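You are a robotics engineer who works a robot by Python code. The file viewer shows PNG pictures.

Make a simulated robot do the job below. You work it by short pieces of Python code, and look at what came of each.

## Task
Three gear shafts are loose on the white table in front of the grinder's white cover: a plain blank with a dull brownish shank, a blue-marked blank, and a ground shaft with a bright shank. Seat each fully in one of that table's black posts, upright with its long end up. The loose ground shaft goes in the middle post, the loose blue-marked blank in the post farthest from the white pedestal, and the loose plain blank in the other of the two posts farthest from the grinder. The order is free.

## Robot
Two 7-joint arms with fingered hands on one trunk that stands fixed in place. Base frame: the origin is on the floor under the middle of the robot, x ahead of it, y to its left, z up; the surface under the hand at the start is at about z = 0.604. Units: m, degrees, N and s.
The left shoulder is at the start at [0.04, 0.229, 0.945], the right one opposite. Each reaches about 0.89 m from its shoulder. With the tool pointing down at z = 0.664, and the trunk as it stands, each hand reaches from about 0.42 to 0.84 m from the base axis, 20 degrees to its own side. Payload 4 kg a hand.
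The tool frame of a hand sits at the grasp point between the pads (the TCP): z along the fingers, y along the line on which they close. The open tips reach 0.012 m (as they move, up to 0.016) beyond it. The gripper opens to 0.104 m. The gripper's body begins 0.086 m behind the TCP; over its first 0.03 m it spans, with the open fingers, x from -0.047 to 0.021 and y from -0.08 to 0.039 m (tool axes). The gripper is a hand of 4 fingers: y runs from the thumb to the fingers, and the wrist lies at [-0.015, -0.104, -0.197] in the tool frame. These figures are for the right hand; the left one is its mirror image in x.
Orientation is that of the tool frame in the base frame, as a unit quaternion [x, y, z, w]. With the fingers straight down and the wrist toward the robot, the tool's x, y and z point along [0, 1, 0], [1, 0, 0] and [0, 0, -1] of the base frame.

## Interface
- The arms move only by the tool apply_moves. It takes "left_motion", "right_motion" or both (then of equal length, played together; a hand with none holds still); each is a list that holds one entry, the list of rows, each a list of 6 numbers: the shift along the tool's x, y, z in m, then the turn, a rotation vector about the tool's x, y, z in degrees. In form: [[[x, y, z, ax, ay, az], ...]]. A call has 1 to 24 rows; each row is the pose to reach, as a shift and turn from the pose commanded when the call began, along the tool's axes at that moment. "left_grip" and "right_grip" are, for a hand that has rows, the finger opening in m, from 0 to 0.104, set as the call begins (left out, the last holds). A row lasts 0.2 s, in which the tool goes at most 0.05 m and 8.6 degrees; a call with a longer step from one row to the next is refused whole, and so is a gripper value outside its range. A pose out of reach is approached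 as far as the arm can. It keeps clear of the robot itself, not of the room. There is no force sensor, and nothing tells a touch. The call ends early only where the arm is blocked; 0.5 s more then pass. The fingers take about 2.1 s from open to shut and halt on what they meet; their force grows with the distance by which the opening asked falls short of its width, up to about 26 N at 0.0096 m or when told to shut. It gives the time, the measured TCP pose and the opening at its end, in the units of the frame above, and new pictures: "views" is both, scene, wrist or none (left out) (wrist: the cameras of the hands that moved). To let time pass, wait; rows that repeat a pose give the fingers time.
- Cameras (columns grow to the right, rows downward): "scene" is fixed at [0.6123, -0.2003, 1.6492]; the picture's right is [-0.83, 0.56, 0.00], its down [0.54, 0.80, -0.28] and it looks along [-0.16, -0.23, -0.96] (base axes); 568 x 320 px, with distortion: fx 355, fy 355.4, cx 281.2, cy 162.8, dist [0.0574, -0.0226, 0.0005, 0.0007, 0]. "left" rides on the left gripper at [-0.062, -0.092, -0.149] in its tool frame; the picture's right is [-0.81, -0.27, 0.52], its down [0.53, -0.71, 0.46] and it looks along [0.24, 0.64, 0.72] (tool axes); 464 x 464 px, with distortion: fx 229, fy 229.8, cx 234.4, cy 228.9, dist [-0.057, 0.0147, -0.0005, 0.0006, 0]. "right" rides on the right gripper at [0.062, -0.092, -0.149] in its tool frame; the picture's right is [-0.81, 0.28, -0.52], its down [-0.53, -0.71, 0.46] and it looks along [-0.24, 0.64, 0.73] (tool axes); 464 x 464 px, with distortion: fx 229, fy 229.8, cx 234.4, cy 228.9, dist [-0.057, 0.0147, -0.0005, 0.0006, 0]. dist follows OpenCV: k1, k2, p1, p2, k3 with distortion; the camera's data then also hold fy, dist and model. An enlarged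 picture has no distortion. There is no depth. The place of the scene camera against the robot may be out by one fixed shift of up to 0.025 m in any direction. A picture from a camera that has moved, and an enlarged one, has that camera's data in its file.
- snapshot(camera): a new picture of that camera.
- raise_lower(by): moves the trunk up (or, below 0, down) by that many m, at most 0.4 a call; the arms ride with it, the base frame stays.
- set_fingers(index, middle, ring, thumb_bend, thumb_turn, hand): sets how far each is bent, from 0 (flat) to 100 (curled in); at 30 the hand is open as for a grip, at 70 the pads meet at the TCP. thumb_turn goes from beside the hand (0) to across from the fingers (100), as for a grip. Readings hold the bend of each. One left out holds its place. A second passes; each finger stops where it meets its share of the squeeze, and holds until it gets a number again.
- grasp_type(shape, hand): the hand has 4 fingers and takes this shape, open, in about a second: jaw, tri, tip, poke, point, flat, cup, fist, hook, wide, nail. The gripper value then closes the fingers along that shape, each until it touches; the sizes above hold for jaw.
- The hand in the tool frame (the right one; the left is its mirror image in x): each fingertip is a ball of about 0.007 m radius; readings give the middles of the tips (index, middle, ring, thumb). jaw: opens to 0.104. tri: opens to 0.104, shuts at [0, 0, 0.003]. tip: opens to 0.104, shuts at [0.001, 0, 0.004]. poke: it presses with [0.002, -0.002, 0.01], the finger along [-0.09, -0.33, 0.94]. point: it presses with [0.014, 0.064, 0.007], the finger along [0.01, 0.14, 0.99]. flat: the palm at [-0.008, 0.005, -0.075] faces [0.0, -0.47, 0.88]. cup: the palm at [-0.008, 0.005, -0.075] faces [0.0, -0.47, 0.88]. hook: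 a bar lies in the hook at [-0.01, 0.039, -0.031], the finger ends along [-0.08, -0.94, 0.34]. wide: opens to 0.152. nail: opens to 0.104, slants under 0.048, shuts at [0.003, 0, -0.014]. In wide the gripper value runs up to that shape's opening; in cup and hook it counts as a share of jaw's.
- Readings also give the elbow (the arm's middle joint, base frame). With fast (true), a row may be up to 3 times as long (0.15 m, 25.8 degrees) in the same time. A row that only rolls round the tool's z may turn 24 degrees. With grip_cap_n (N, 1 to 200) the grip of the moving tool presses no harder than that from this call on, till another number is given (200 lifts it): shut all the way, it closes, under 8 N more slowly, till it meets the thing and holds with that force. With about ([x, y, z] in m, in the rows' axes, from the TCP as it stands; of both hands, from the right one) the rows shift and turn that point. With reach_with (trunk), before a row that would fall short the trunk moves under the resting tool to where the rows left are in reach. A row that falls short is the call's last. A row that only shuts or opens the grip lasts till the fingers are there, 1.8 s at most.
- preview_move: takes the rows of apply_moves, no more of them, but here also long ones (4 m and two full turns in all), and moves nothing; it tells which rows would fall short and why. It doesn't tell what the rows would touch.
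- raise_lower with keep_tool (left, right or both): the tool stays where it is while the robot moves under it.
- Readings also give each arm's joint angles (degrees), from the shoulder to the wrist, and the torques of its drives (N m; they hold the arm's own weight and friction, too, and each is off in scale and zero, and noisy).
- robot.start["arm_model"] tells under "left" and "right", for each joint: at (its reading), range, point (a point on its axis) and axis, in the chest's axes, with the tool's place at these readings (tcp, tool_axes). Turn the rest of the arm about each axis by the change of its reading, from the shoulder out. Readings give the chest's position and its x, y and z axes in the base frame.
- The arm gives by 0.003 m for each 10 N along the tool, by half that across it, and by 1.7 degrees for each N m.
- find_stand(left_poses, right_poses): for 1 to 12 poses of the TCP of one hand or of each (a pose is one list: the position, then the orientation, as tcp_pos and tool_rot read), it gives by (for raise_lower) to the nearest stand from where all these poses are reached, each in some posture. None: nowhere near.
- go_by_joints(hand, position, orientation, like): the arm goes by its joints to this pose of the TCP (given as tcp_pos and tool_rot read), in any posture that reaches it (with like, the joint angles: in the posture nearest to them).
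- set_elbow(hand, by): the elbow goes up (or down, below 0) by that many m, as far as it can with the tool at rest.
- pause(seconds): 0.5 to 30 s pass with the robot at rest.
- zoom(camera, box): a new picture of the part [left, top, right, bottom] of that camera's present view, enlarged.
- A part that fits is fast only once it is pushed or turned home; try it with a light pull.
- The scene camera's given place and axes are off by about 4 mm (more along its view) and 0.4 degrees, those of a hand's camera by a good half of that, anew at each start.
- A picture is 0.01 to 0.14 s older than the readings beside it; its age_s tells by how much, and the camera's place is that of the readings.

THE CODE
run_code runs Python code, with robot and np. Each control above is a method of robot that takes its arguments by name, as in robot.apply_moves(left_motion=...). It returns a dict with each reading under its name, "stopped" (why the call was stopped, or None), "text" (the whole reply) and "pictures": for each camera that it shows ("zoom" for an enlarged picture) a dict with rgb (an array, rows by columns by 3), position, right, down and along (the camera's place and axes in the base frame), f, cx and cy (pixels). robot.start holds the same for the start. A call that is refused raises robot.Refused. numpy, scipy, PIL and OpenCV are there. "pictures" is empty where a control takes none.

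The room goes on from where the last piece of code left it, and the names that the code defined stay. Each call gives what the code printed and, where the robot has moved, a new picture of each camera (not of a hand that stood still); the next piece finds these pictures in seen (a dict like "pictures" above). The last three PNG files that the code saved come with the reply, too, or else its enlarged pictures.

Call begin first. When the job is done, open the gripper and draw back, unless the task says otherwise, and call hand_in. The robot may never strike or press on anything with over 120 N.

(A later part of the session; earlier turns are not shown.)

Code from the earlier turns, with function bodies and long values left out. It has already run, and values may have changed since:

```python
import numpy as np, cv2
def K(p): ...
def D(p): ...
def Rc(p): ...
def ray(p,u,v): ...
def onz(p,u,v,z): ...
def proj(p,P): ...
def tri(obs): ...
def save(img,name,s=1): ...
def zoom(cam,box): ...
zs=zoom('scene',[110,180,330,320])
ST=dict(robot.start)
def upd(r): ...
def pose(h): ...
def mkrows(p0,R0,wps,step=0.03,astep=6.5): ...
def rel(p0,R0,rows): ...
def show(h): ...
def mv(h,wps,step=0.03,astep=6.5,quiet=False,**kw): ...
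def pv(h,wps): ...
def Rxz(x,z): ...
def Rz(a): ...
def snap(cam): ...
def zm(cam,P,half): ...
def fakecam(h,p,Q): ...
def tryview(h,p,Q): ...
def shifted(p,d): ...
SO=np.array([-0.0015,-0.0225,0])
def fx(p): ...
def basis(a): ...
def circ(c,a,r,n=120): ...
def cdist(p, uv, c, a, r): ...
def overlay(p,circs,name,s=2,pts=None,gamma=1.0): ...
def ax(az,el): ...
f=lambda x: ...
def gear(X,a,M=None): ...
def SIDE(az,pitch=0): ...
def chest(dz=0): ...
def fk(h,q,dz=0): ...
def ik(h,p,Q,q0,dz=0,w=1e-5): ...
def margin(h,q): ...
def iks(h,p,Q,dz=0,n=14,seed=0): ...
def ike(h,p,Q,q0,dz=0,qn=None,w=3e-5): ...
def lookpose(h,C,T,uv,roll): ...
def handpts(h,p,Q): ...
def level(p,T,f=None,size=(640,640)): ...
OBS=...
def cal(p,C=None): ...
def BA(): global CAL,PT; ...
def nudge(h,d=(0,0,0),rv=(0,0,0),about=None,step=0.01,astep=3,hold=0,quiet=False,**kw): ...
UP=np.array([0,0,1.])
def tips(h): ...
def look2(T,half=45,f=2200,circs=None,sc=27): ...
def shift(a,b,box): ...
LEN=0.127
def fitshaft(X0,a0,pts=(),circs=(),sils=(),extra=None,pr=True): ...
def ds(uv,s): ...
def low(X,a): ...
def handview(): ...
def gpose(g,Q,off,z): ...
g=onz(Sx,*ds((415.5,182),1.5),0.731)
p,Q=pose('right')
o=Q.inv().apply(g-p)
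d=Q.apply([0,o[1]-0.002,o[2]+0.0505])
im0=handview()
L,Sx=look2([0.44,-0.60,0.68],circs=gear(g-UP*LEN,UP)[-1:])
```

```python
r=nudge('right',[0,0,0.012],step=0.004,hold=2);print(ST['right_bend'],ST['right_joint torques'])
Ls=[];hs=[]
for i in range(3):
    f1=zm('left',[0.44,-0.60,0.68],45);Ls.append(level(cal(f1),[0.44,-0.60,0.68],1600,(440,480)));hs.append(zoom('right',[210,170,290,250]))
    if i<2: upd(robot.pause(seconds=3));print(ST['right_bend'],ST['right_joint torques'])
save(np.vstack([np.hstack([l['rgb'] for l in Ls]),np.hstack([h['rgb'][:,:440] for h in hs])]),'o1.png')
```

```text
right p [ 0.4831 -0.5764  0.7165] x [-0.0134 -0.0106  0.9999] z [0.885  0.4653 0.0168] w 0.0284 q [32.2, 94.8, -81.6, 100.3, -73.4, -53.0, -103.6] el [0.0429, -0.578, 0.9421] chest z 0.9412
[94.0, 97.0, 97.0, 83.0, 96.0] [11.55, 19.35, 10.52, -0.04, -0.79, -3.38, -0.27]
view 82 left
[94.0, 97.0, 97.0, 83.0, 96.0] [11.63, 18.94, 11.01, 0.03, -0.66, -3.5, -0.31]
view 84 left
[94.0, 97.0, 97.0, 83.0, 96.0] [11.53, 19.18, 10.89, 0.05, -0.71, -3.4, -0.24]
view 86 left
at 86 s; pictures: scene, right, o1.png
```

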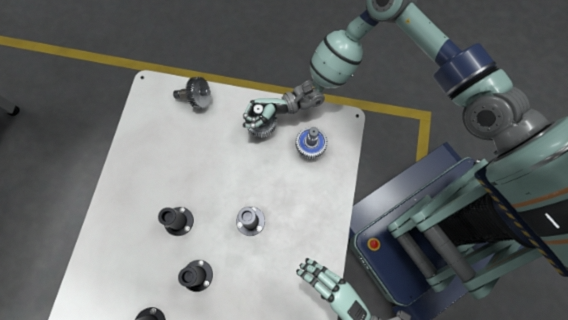

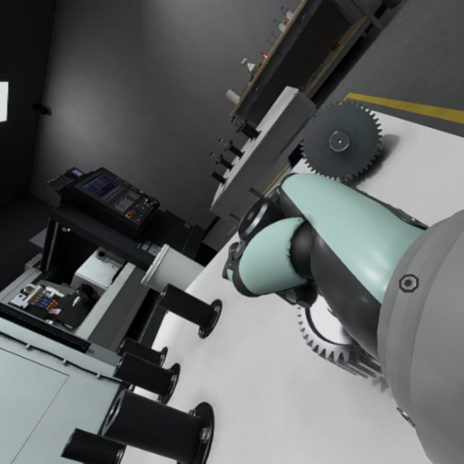

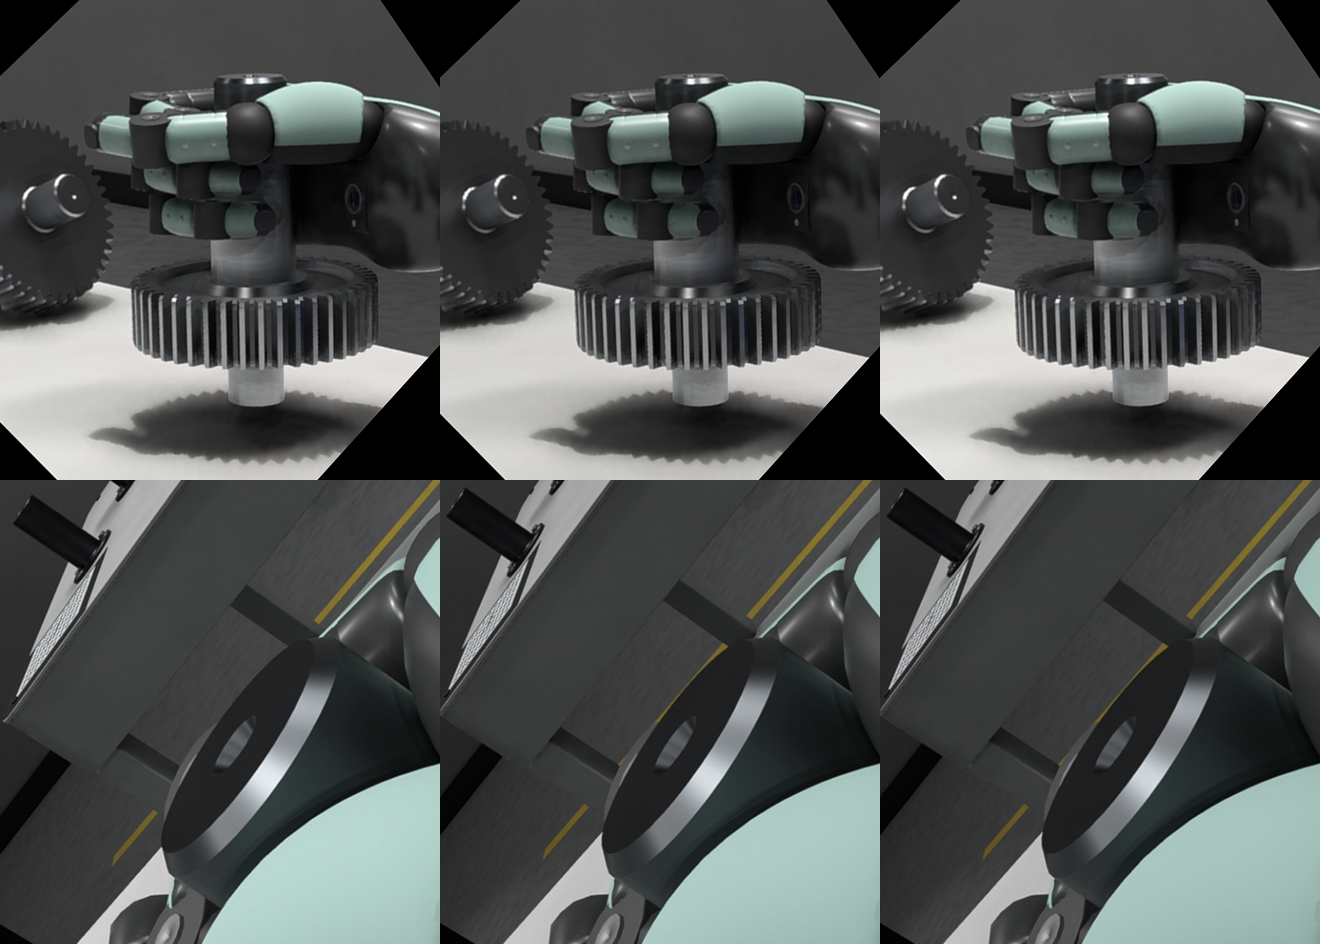

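```python
r=nudge('right',[0,0,0.135],step=0.012)
def look(C,T,roll=35,uv=(360,170)):
    p,Q=lookpose('left',C,T,uv,roll);H,W=handpts('left',p,Q);print('left tcp',p,'minz',H[:,2].min());return p,Q
p,Q=look([0.58,0.04,0.80],PT['P3']);pv('left',(p,Q));mv('left',(p,Q))
zP3=zm('left',PT['P3'],39);sP3=zm('scene',PT['P3']-SO,27)
def post(P): return [(P,UP,0.0128),(P,UP,0.023)]
overlay(level(cal(zP3),PT['P3'],2400),post(PT['P3']),'o1.png',s=1,gamma=0.6);overlay(cal(sP3),post(PT['P3']),'o2.png',gamma=0.6)
pv('right',[([0.70,-0.42,0.85],SIDE(24)),([0.875,-0.315,0.85],SIDE(18)),([0.875,-0.315,0.79],SIDE(18))])
```

```text
right p [ 0.4833 -0.5753  0.8499] x [-0.0021 -0.0034  1.    ] z [0.883  0.4694 0.0034] w 0.0287 q [47.2, 109.2, -79.6, 112.5, -66.1, -36.3, -108.7] el [-0.0207, -0.5623, 1.0134] chest z 0.9511
left tcp [ 0.7524 -0.0261  0.7822] minz 0.7195364087172432
every row is in reach
left fingertips at the last pose, as now bent (base frame): [[0.77, -0.065, 0.82], [0.782, -0.054, 0.825], [0.791, -0.041, 0.833], [0.73, 0.013, 0.741]]
left p [ 0.7504 -0.0244  0.7868] x [0.6507 0.7033 0.2863] z [ 0.6658 -0.3471 -0.6605] w 0.1036 q [58.8, 18.3, -52.8, 76.3, 47.2, -20.8, -10.8] el [0.3365, 0.3146, 0.7912] chest z 0.9511
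view 88 left
view 90 scene
every row is in reach
right fingertips at the last pose, as now bent (base frame): [[0.827, -0.325, 0.798], [0.821, -0.317, 0.782], [0.817, -0.317, 0.766], [0.869, -0.334, 0.795]]
at 92 s; pictures: scene, right, left, o1.png, o2.png
```

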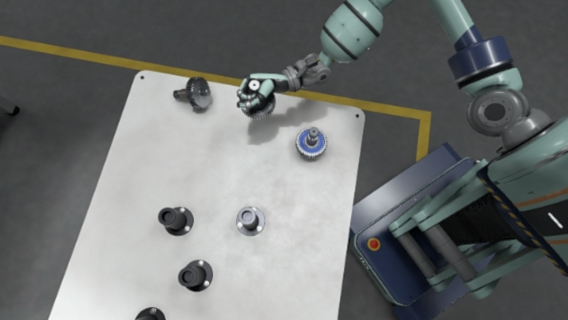

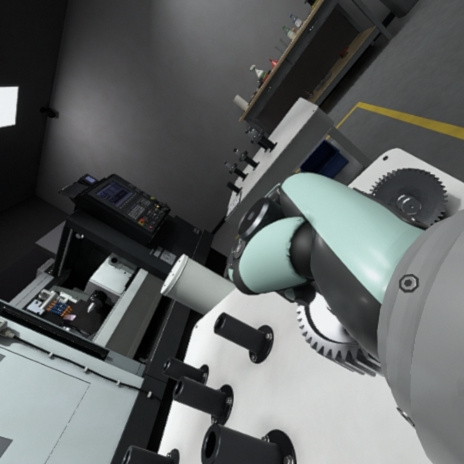

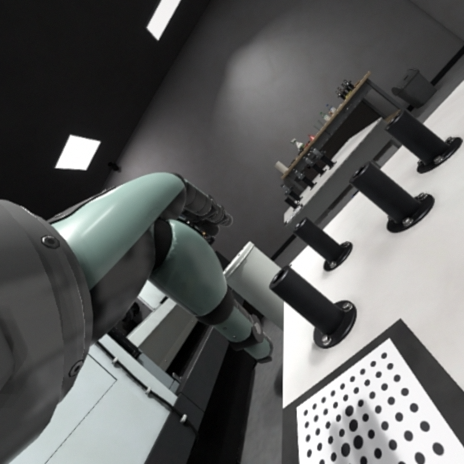

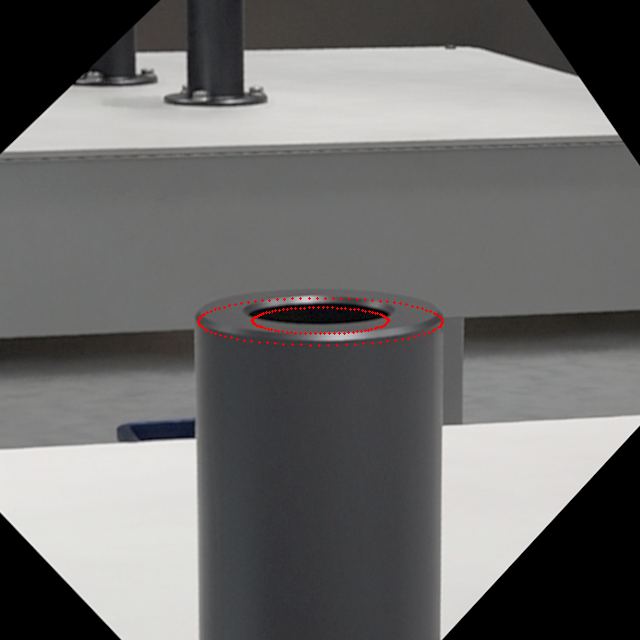

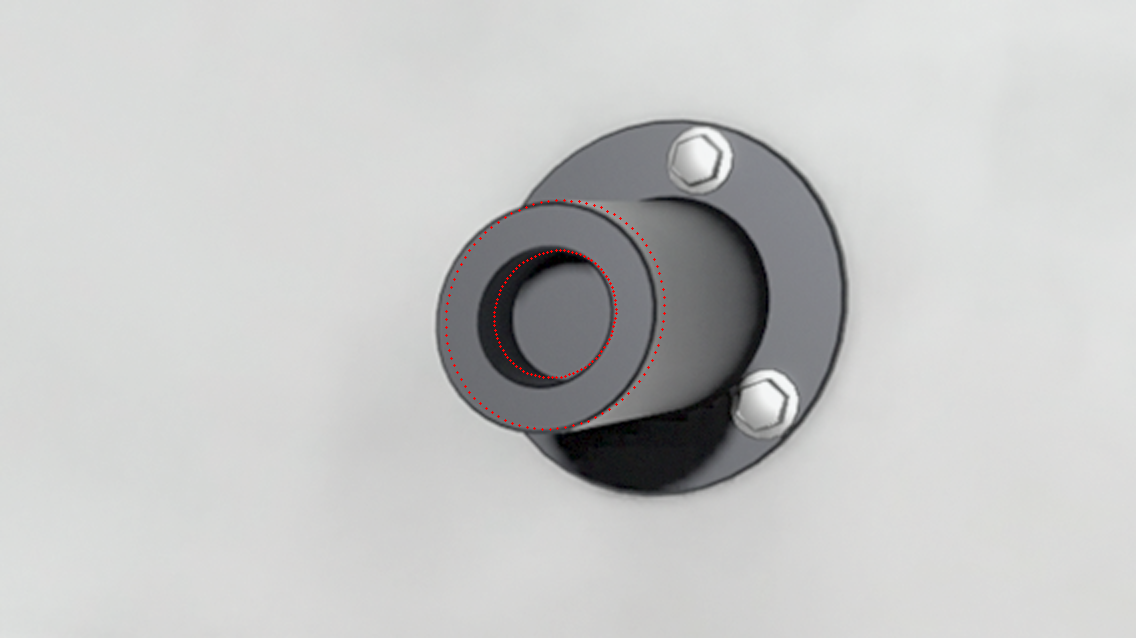

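```python
sP1=zm('scene',PT['P1']-SO,27);sP2=zm('scene',PT['P2']-SO,27);zP2=zm('left',PT['P2'],39)
def gam(im,g=0.55): return ((im/255.)**g*255).astype(np.uint8)
overlay(cal(sP1),post(PT['P1']),'o1.png',gamma=0.8);overlay(cal(sP2),post(PT['P2']),'o2.png',gamma=0.6);overlay(level(cal(zP2),PT['P2'],2400),post(PT['P2']),'o3.png',s=1,gamma=0.6)
```

```text
view 92 scene
view 94 scene
view 96 left
at 92 s; pictures: o1.png, o2.png, o3.png
```

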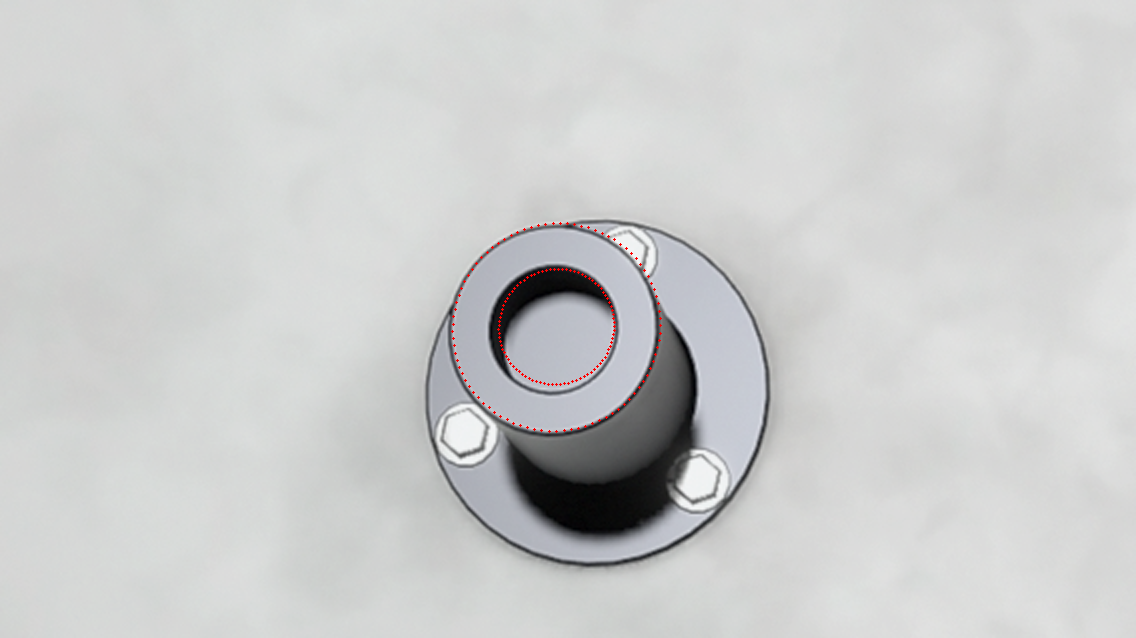

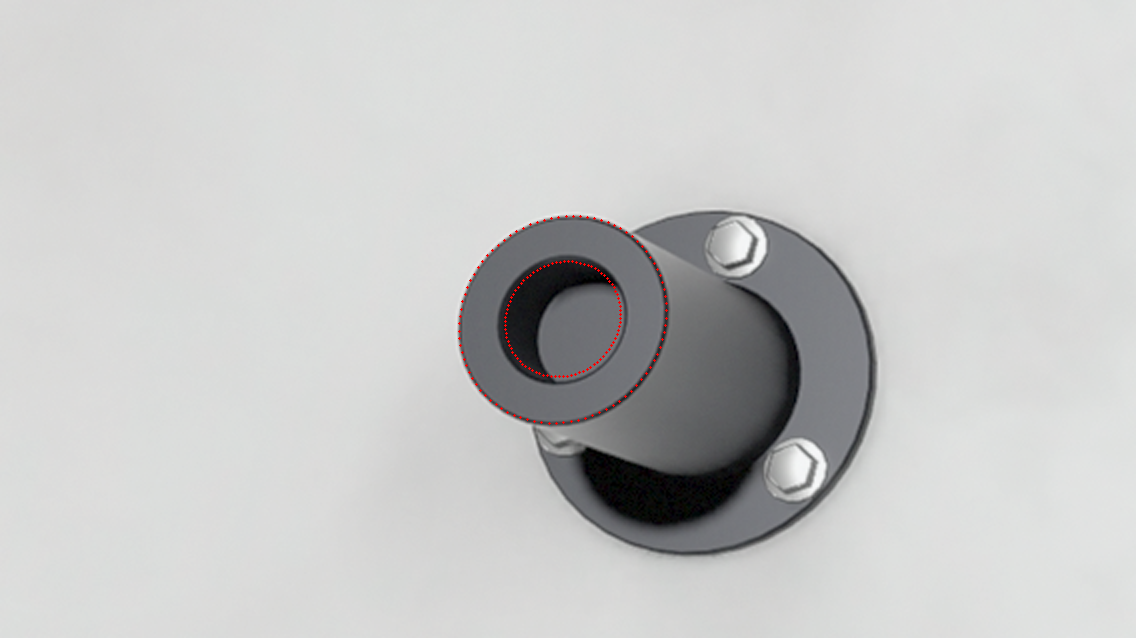

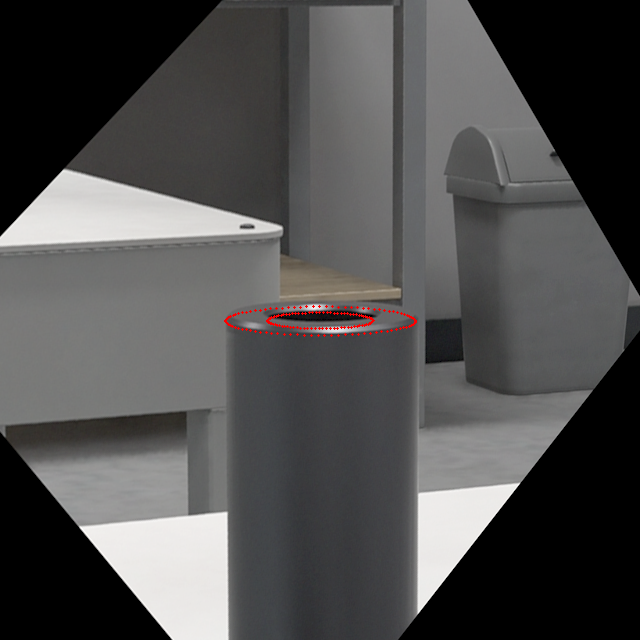

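```python
def unlevel(Lv,z,uv):
    o,d=ray(Lv,*uv);return (z,)+tuple(proj(cal(z),o+d)[0])
OBS['P3']=[o for o in OBS['P3'] if o[0] is not zs]+[(sP3,)+tuple(ds((546,317),2)),unlevel(level(cal(zP3),PT['P3'],2400),zP3,(318.5,313))]
OBS['P2']=[o for o in OBS['P2'] if o[0] is not zs]+[(sP2,)+tuple(ds((563,319.5),2)),unlevel(level(cal(zP2),PT['P2'],2400),zP2,(322,316))]
OBS['P1']=[o for o in OBS['P1'] if o[0] is not zs]+[(sP1,)+tuple(ds((554,329.5),2))]
BA()
PS={n:onz(cal(OBS[n][-1][0] if n=='P1' else OBS[n][-2][0]),*(OBS[n][-1][1:] if n=='P1' else OBS[n][-2][1:]),PT[n][2]) for n in('P1','P2','P3')};print(PS)
mv('right',[([0.70,-0.42,0.85],SIDE(24))],step=0.02,astep=3);print(ST['right_bend'],ST['right_joint torques'])
mv('right',gpose(PT['P3'],SIDE(20),(0,-0.062),0.85),step=0.015,astep=3);print(ST['right_bend'],ST['right_joint torques'])
L,Sx=look2(PT['P3']+[0,0,0.07],half=55,f=1800,sc=30)
```

```text
gr [ 0.4364 -0.6119  0.731 ] [[0.0, -0.1], [0.2, 0.1], [0.1, 0.0], [-0.4, -0.1]]
blue [ 0.3349 -0.4668  0.7311] [[-0.3, 0.0], [-0.7, 0.3]]
pl [ 0.5077 -0.7699  0.6669] [[0.6, -0.7], [0.0, 0.6], [0.0, -0.1], [0.3, 0.5], [-1.4, 1.7]]
P1 [ 0.6127 -0.3749  0.7189] [[0.6, -0.4], [-0.0, -0.1], [0.2, 0.1]]
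P2 [ 0.7866 -0.4916  0.7189] [[0.4, -0.2], [0.1, -2.5], [-1.4, 0.4], [-0.1, -0.1], [-0.4, -0.1], [0.0, 0.0]]
P3 [ 0.8153 -0.3301  0.719 ] [[1.0, -0.5], [-0.5, 0.8], [-0.3, -0.7], [0.3, 0.0], [0.4, 0.2]]
P4 [ 0.9811 -0.2952  0.719 ] [[-0.2, 0.9], [-0.6, 0.2], [-0.1, -0.2]]
P5 [ 0.8933 -0.1138  0.719 ] [[-0.3, 0.6], [-0.4, -0.5]]
hole [ 1.2626 -0.3625  0.6041] [[-0.2, 0.3], [-0.3, -0.3]]
left [-0.521   0.1726 -3.3543] [-0.0378  0.0882 -0.003 ]
right [ 3.1061 -1.6229 -0.7228] [-0.0153  0.3814 -0.1918]
scene [ -2.1006 -14.4648   1.7079] [-0.3838  0.4392  0.2762]
{'P1': array([ 0.6128, -0.375 ,  0.7189]), 'P2': array([ 0.7862, -0.4914,  0.7189]), 'P3': array([ 0.8154, -0.3303,  0.719 ])}
right p [ 0.6998 -0.4209  0.8527] x [-0.005   0.0033  1.    ] z [0.9141 0.4055 0.0033] w 0.0286 q [60.9, 68.2, -70.9, 100.0, -19.7, -44.2, -169.9] el [0.1816, -0.5373, 0.8848] chest z 0.9496
[94.0, 97.0, 95.0, 86.0, 95.0] [23.17, 6.47, 14.17, 3.49, -2.37, -0.69, -0.42]
right p [ 0.8733 -0.3082  0.8467] x [ 0.0075 -0.0016  1.    ] z [ 0.9404  0.3399 -0.0065] w 0.0286 q [79.0, 31.1, -89.9, 55.7, -16.4, -43.1, -164.4] el [0.3446, -0.3814, 0.9015] chest z 0.96
[94.0, 97.0, 95.0, 86.0, 95.0] [34.52, -0.91, 9.72, 0.71, -2.3, -1.04, -0.29]
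view 98 left
view 100 scene
at 99 s; pictures: scene, right, o1.png, o2.png
```

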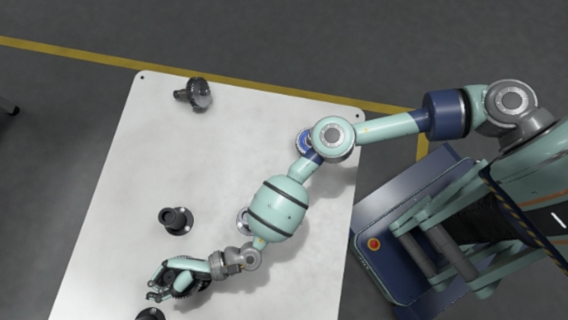

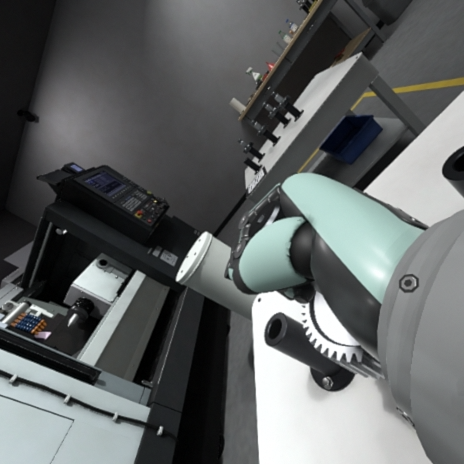

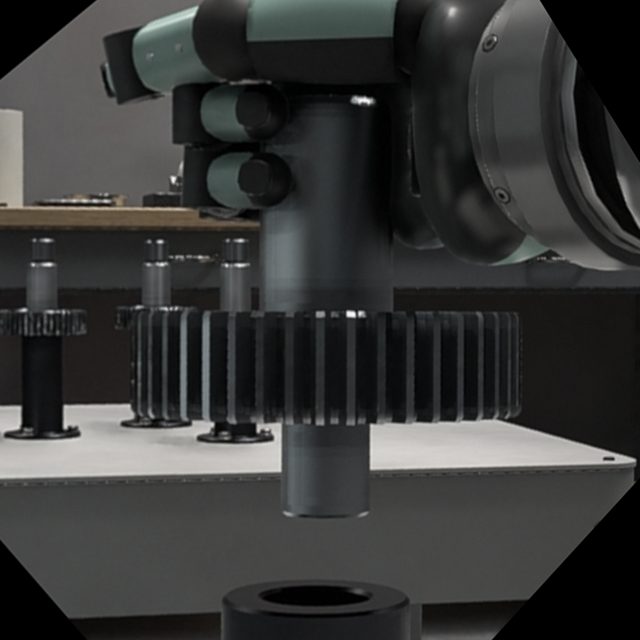

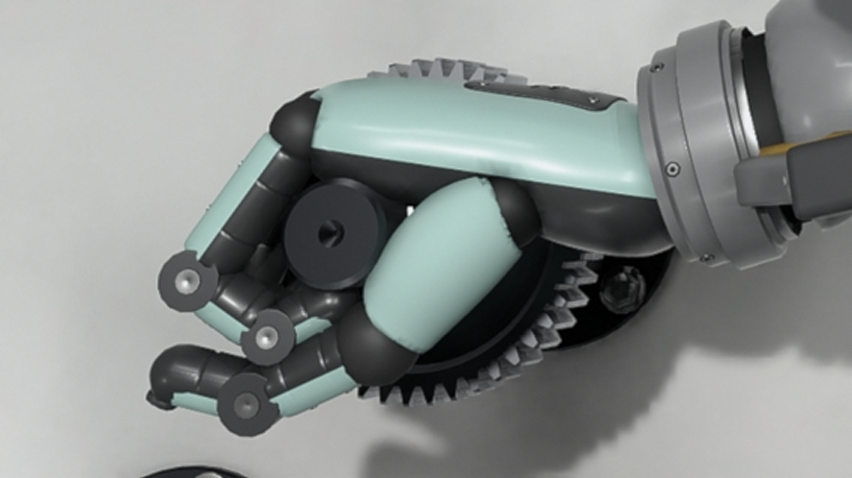

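```python
X,a=fitshaft(PT['P3']+[0,0,0.02],UP,pts=[(Sx,LEN,ds((331,233),1.5)),(L,0,(326,513))],
  circs=[(Sx,0.048,0.048,ds([(415,60),(440,58),(463,61),(592,278),(578,302),(558,327),(534,350),(505,371),(468,390),(415,402)],1.5))],
  sils=[(L,0.0115,[(283,435),(283,505),(370,435),(370,505)]),(L,0.0165,[(261,290),(393,290),(392,240),(261,240)]),(L,0.048,[(131,330),(132,400),(522,330),(521,400)])])
overlay(L,gear(X,a)+post(PT['P3']),'o1.png',s=1.5,gamma=0.7);overlay(Sx,[gear(X,a)[i] for i in(2,3,6)],'o2.png',s=2,gamma=0.6)
print(X-PT['P3']);p,Q=pose('right');print('in tool',Q.inv().apply(X-p),Q.inv().apply(a))
```

```text
stub [ 0.8128 -0.3292  0.7412] axis [ 0.0041 -0.0194  0.9998] tilt 1.1 az -78 res [ 0.4  0.1  0.2  0.4  0.1  0.4  0.3  4.7  3.2  1.5 -0.1 -1.2 -1.9 -2.1 -0.6 -0.7 -1.  -0.9  0.  -0.6 -0.9  0.1  0.2 -0.1 -0.6 -0.7]
[-0.0025  0.0009  0.0221]
in tool [-0.106  -0.0004 -0.0634] [ 0.9998  0.0156 -0.0092]
at 99 s; pictures: o1.png, o2.png
```

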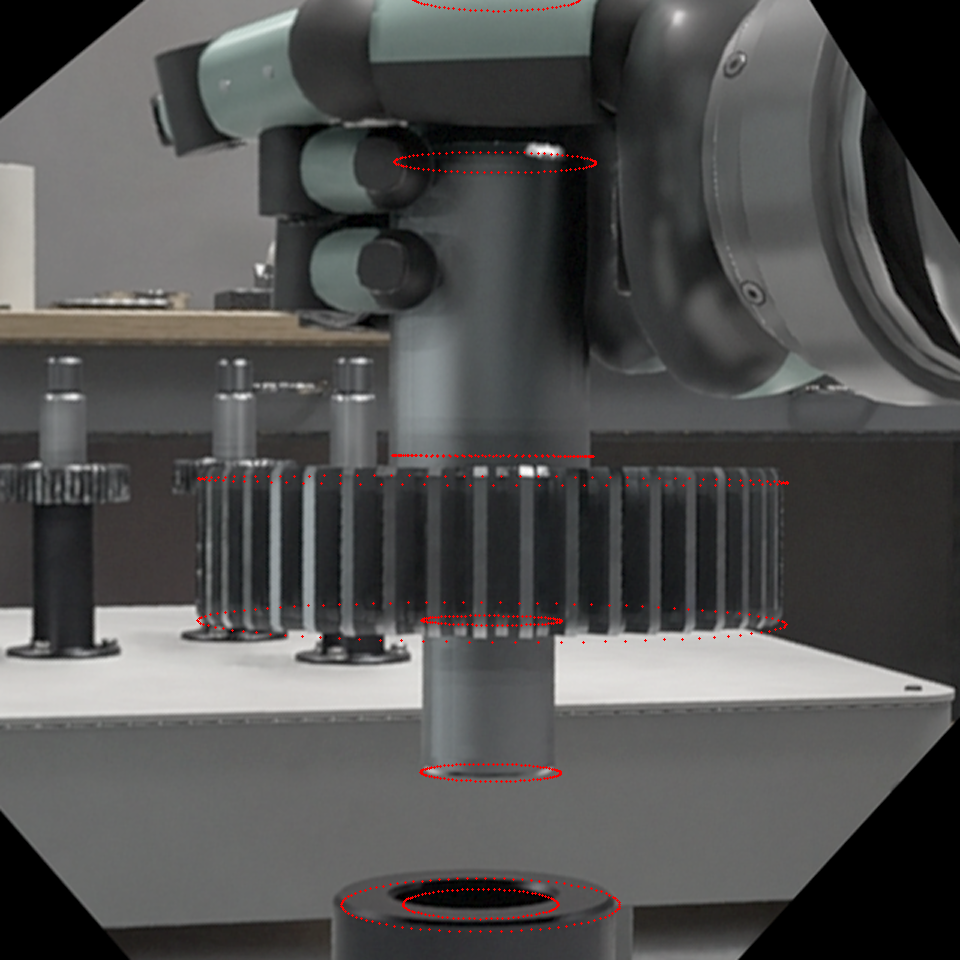

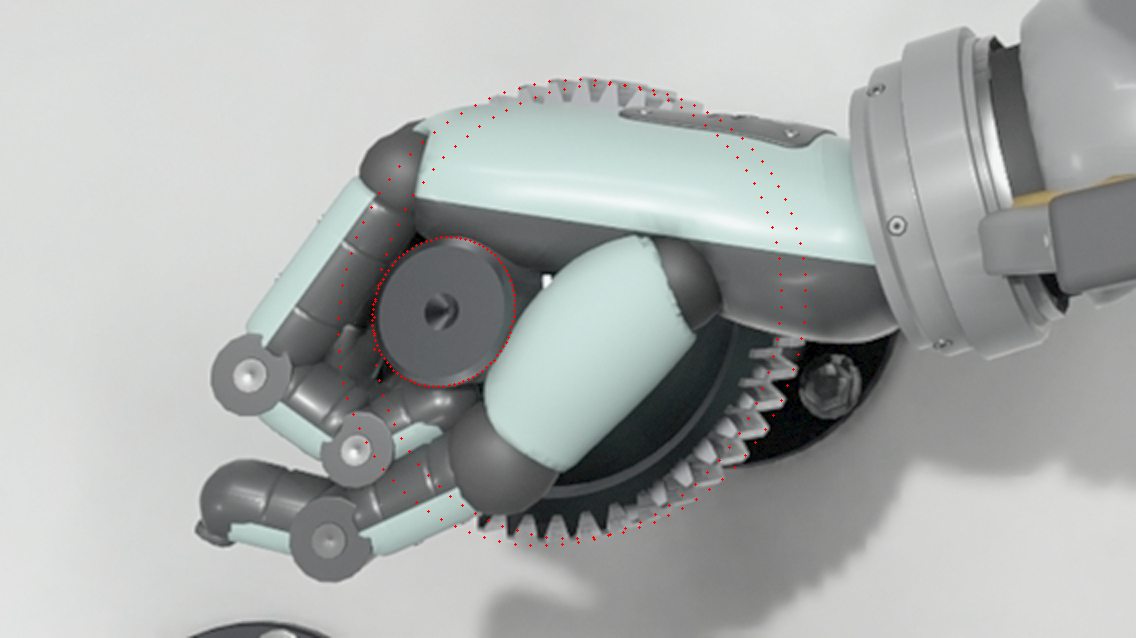

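```python
r=nudge('right',[0.0034,-0.0003,-0.016],step=0.004);print(ST['right_joint torques'])
L,Sx=look2(PT['P3']+[0,0,0.03],half=39,f=2400,sc=27,circs=[(PT['P3']+UP*(0.006+s),UP,r_) for s,r_ in[(0,0.0105),(0.05,0.048),(LEN,0.014)]])
```

```text
right p [ 0.8773 -0.3088  0.8336] x [ 0.0075 -0.0016  1.    ] z [ 0.9404  0.3399 -0.0065] w 0.0286 q [77.8, 29.6, -89.9, 52.6, -18.7, -41.9, -161.9] el [0.3476, -0.3704, 0.8891] chest z 0.96
[33.78, 0.02, 9.29, 1.45, -2.27, -1.15, -0.34]
view 102 left
view 104 scene
at 101 s; pictures: scene, right, o1.png, o2.png
```

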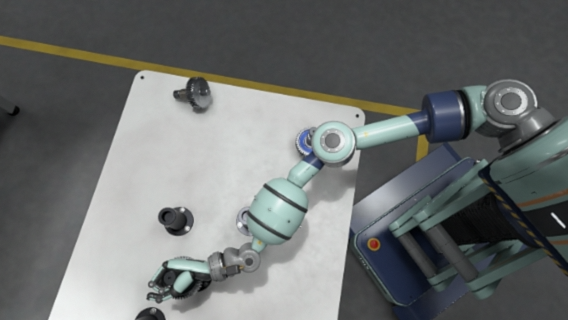

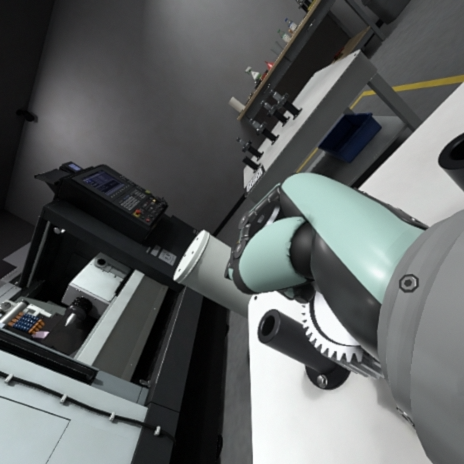

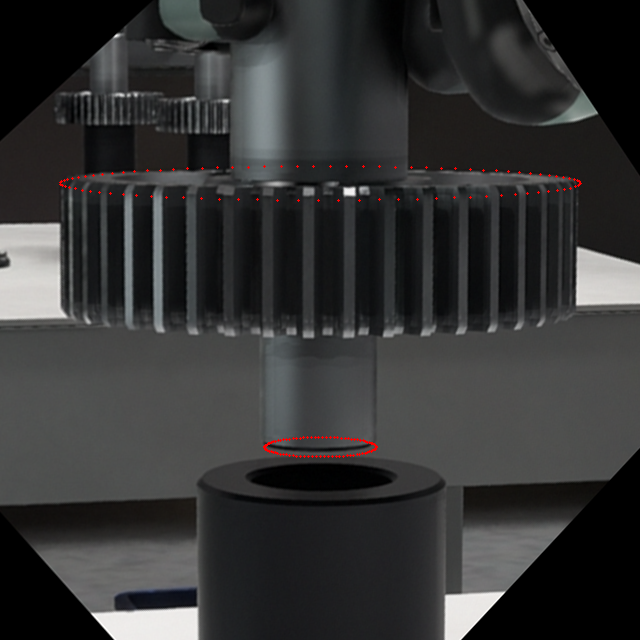

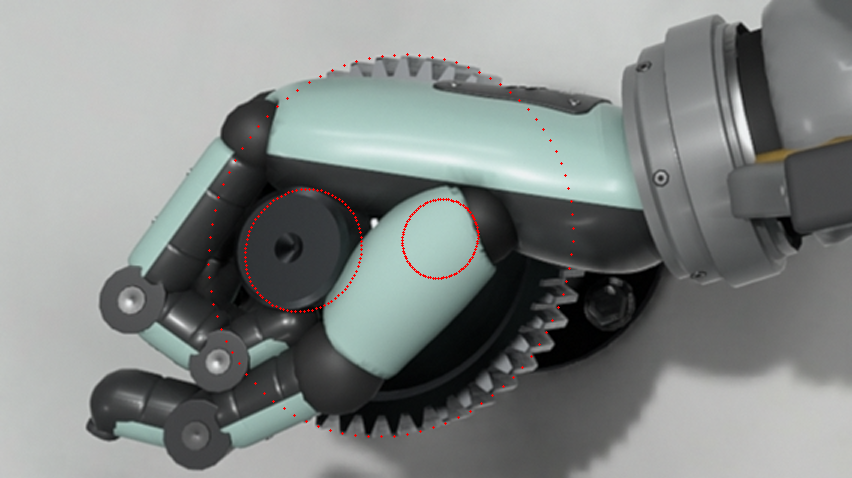

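```python
r=nudge('right',[0,0,-0.016],step=0.003);print(ST['right_joint torques'])
L,Sx=look2(PT['P3']+[0,0,0.03],half=39,f=2400,sc=27)
```

```text
right p [ 0.876  -0.309   0.8166] x [ 0.0075 -0.0016  1.    ] z [ 0.9404  0.3399 -0.0065] w 0.0286 q [76.3, 28.8, -90.0, 51.0, -20.9, -41.6, -159.6] el [0.3468, -0.3685, 0.8851] chest z 0.96
[34.69, -0.46, 8.96, 1.22, -2.16, -1.33, -0.43]
view 106 left
view 108 scene
at 103 s; pictures: scene, right, o1.png, o2.png
```

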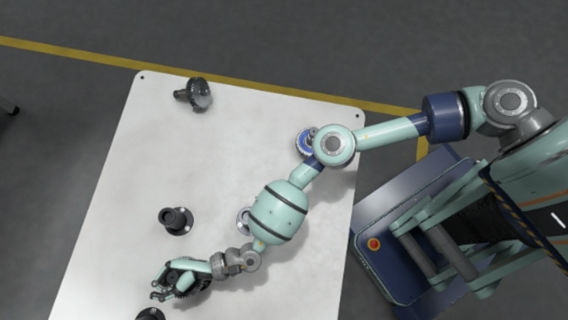

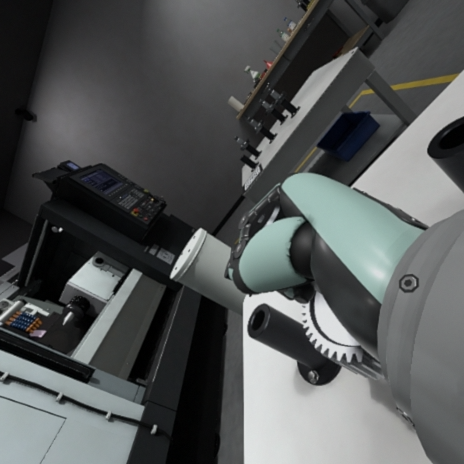

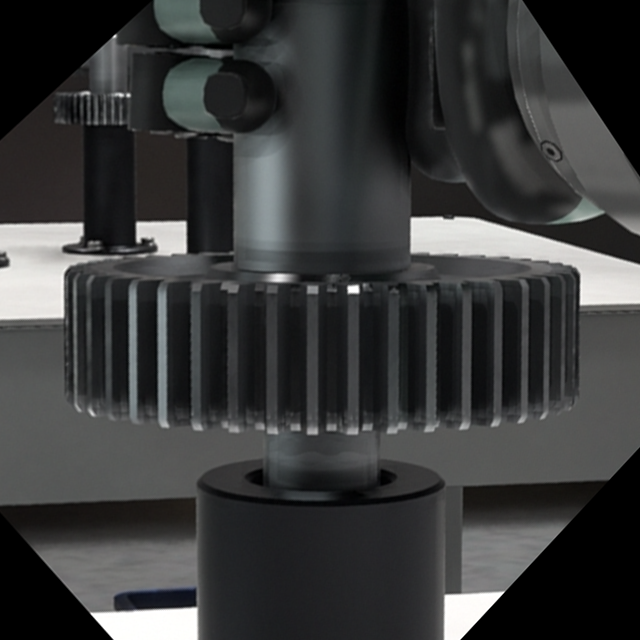

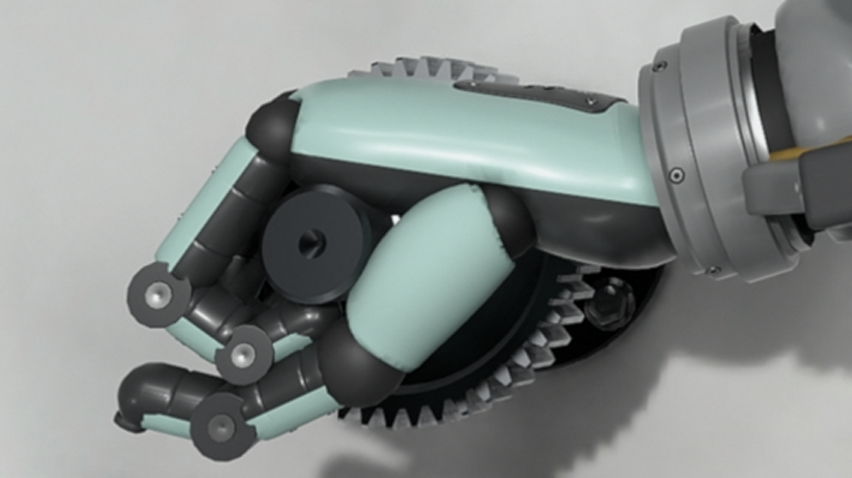

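```python
r=nudge('right',[0,0,-0.012],step=0.003);print(ST['right_joint torques'])
r=nudge('right',[0,0,-0.005],step=0.002);print(ST['right_joint torques'])
L,Sx=look2(PT['P3']+[0,0,0.03],half=39,f=2400,sc=27)
```

```text
right p [ 0.8781 -0.3085  0.8028] x [ 0.0047 -0.002   1.    ] z [ 0.9395  0.3425 -0.0037] w 0.0286 q [75.2, 27.6, -90.1, 48.5, -23.0, -40.9, -157.4] el [0.349, -0.3618, 0.8772] chest z 0.96
[34.93, -0.43, 8.81, 1.88, -2.15, -1.49, -0.36]
right p [ 0.878  -0.3085  0.8022] x [ 0.0044 -0.0007  1.    ] z [ 0.94    0.3412 -0.0039] w 0.0286 q [75.1, 27.5, -90.1, 48.2, -23.2, -40.8, -157.2] el [0.3469, -0.3592, 0.8802] chest z 0.9601
[31.26, -0.56, 7.08, 0.98, -1.73, -1.12, -0.3]
view 110 left
view 112 scene
at 105 s; pictures: scene, right, o1.png, o2.png
```

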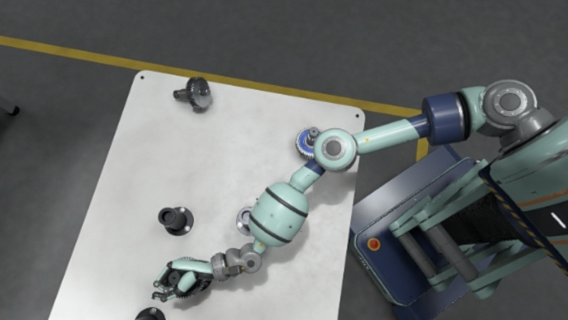

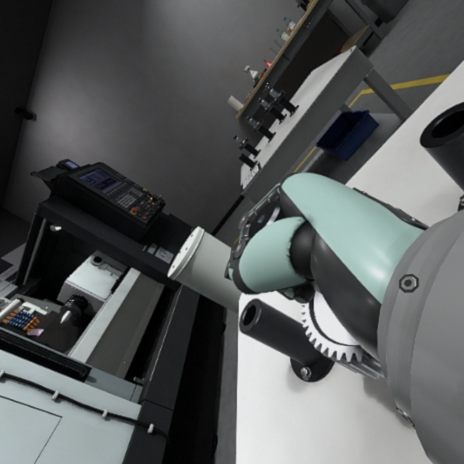

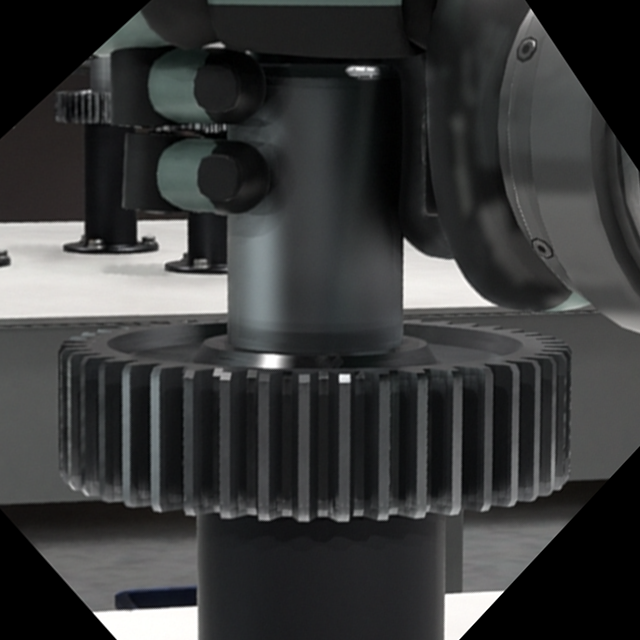

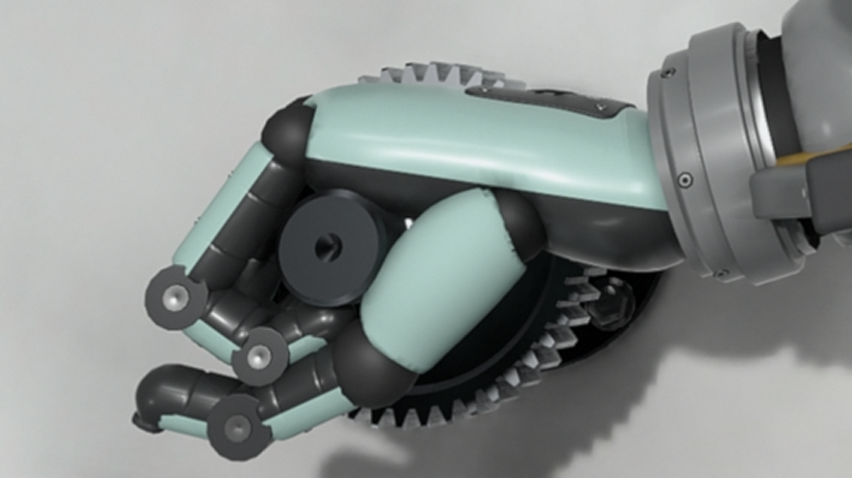

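```python
upd(robot.set_fingers(thumb_bend=35,thumb_turn=100,hand='right'));upd(robot.pause(seconds=1.5));print(ST['right_bend'],ST['right_joint torques']);show('right')
upd(robot.set_fingers(index=50,middle=50,ring=50,hand='right'));upd(robot.pause(seconds=2.5));print(ST['right_bend'],ST['right_joint torques']);show('right')
p,Q=pose('right');nudge('right',Q.apply([0,0.006,-0.022])+[0,0,0.003],step=0.006)
L,Sx=look2(PT['P3']+[0,0,0.04],half=45,f=2200,sc=27)
```

```text
[96.0, 97.0, 94.0, 34.0, 100.0] [28.81, 1.16, 6.75, 0.37, -1.35, -1.2, -0.29]
right p [ 0.8776 -0.3086  0.7996] x [0.0153 0.0027 0.9999] z [ 0.9413  0.3373 -0.0153] w 0.0547 q [75.2, 27.4, -90.2, 48.2, -21.9, -40.9, -158.5] el [0.3491, -0.3587, 0.8801] chest z 0.9602
[54.0, 51.0, 50.0, 36.0, 98.0] [22.89, -2.52, 4.45, 2.08, -0.67, 0.05, -0.19]
right p [ 0.8779 -0.3101  0.801 ] x [ 0.0049 -0.0035  1.    ] z [ 0.9419  0.336  -0.0035] w 0.0681 q [74.8, 27.3, -90.0, 47.7, -23.4, -40.7, -157.0] el [0.3506, -0.3604, 0.8754] chest z 0.9606
right p [ 0.8594 -0.3209  0.8036] x [ 0.0035 -0.0037  1.    ] z [ 0.9429  0.3331 -0.0021] w 0.0719 q [74.5, 32.3, -90.0, 55.8, -22.3, -43.7, -158.4] el [0.3372, -0.3874, 0.878] chest z 0.9606
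view 114 left
view 116 scene
at 113 s; pictures: scene, right, o1.png, o2.png
```

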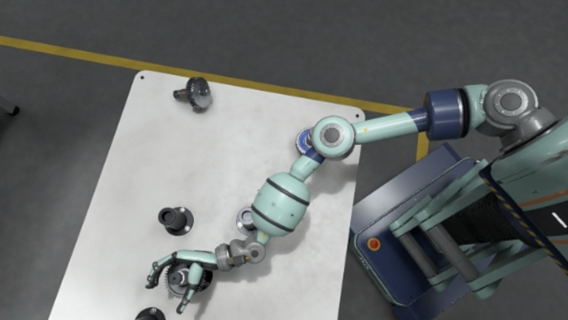

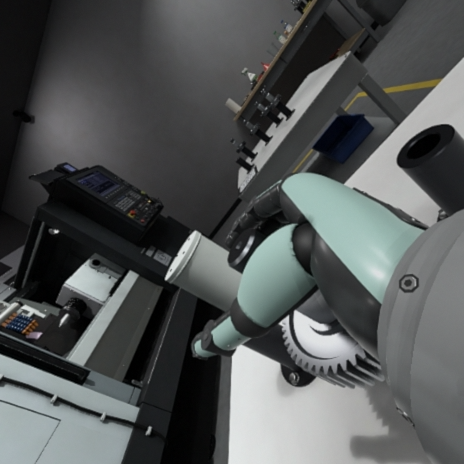

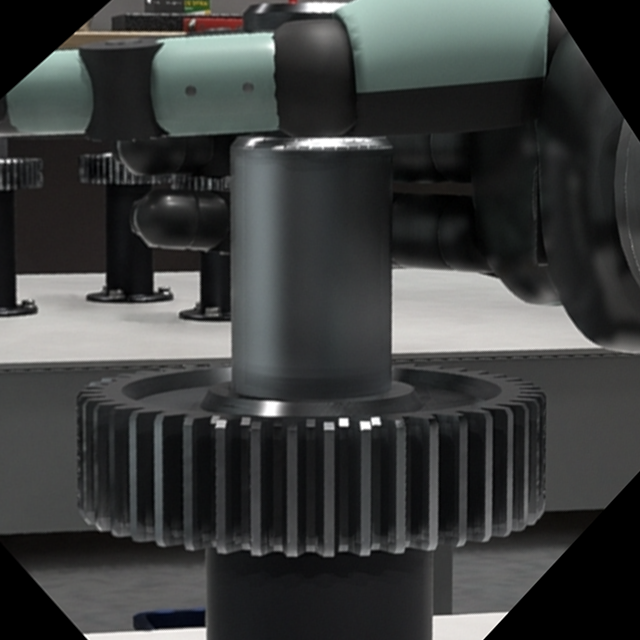

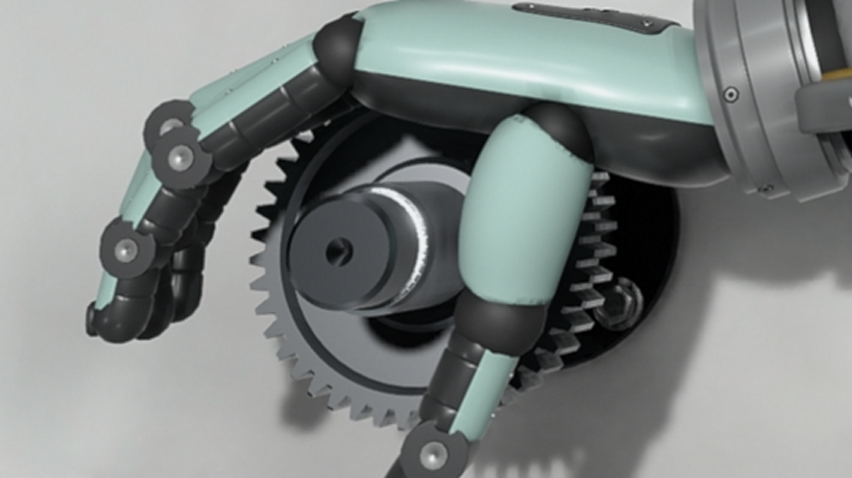

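```python
nudge('right',[0,0,0.10],step=0.015)
mv('right',([0.62,-0.50,0.92],SIDE(28)))
MOD=[(0,0.0105),(0.025,0.0105),(0.025,0.048),(0.05,0.048),(0.052,0.0162),(0.1,0.0162),(LEN,0.014)]
L,Sx=look2(PT['P3']+[0,0,0.04],half=45,f=2200,sc=27,circs=[gear(PT['P3']-UP*0.025,UP)[i] for i in(2,3,6)])
```

```text
right p [ 0.8599 -0.3223  0.9016] x [ 0.0021 -0.0039  1.    ] z [ 0.9419  0.336  -0.0007] w 0.0719 q [92.9, 35.3, -107.7, 63.9, -4.4, -46.1, -160.7] el [0.3377, -0.405, 0.9666] chest z 0.9578
right p [ 0.6182 -0.4986  0.922 ] x [0.0038 0.0082 1.    ] z [ 0.8836  0.4681 -0.0072] w 0.0719 q [98.6, 88.8, -106.2, 107.9, -17.0, -29.2, -163.8] el [0.0767, -0.5725, 0.9544] chest z 0.9579
view 118 left
view 120 scene
at 117 s; pictures: scene, right, o1.png, o2.png
```

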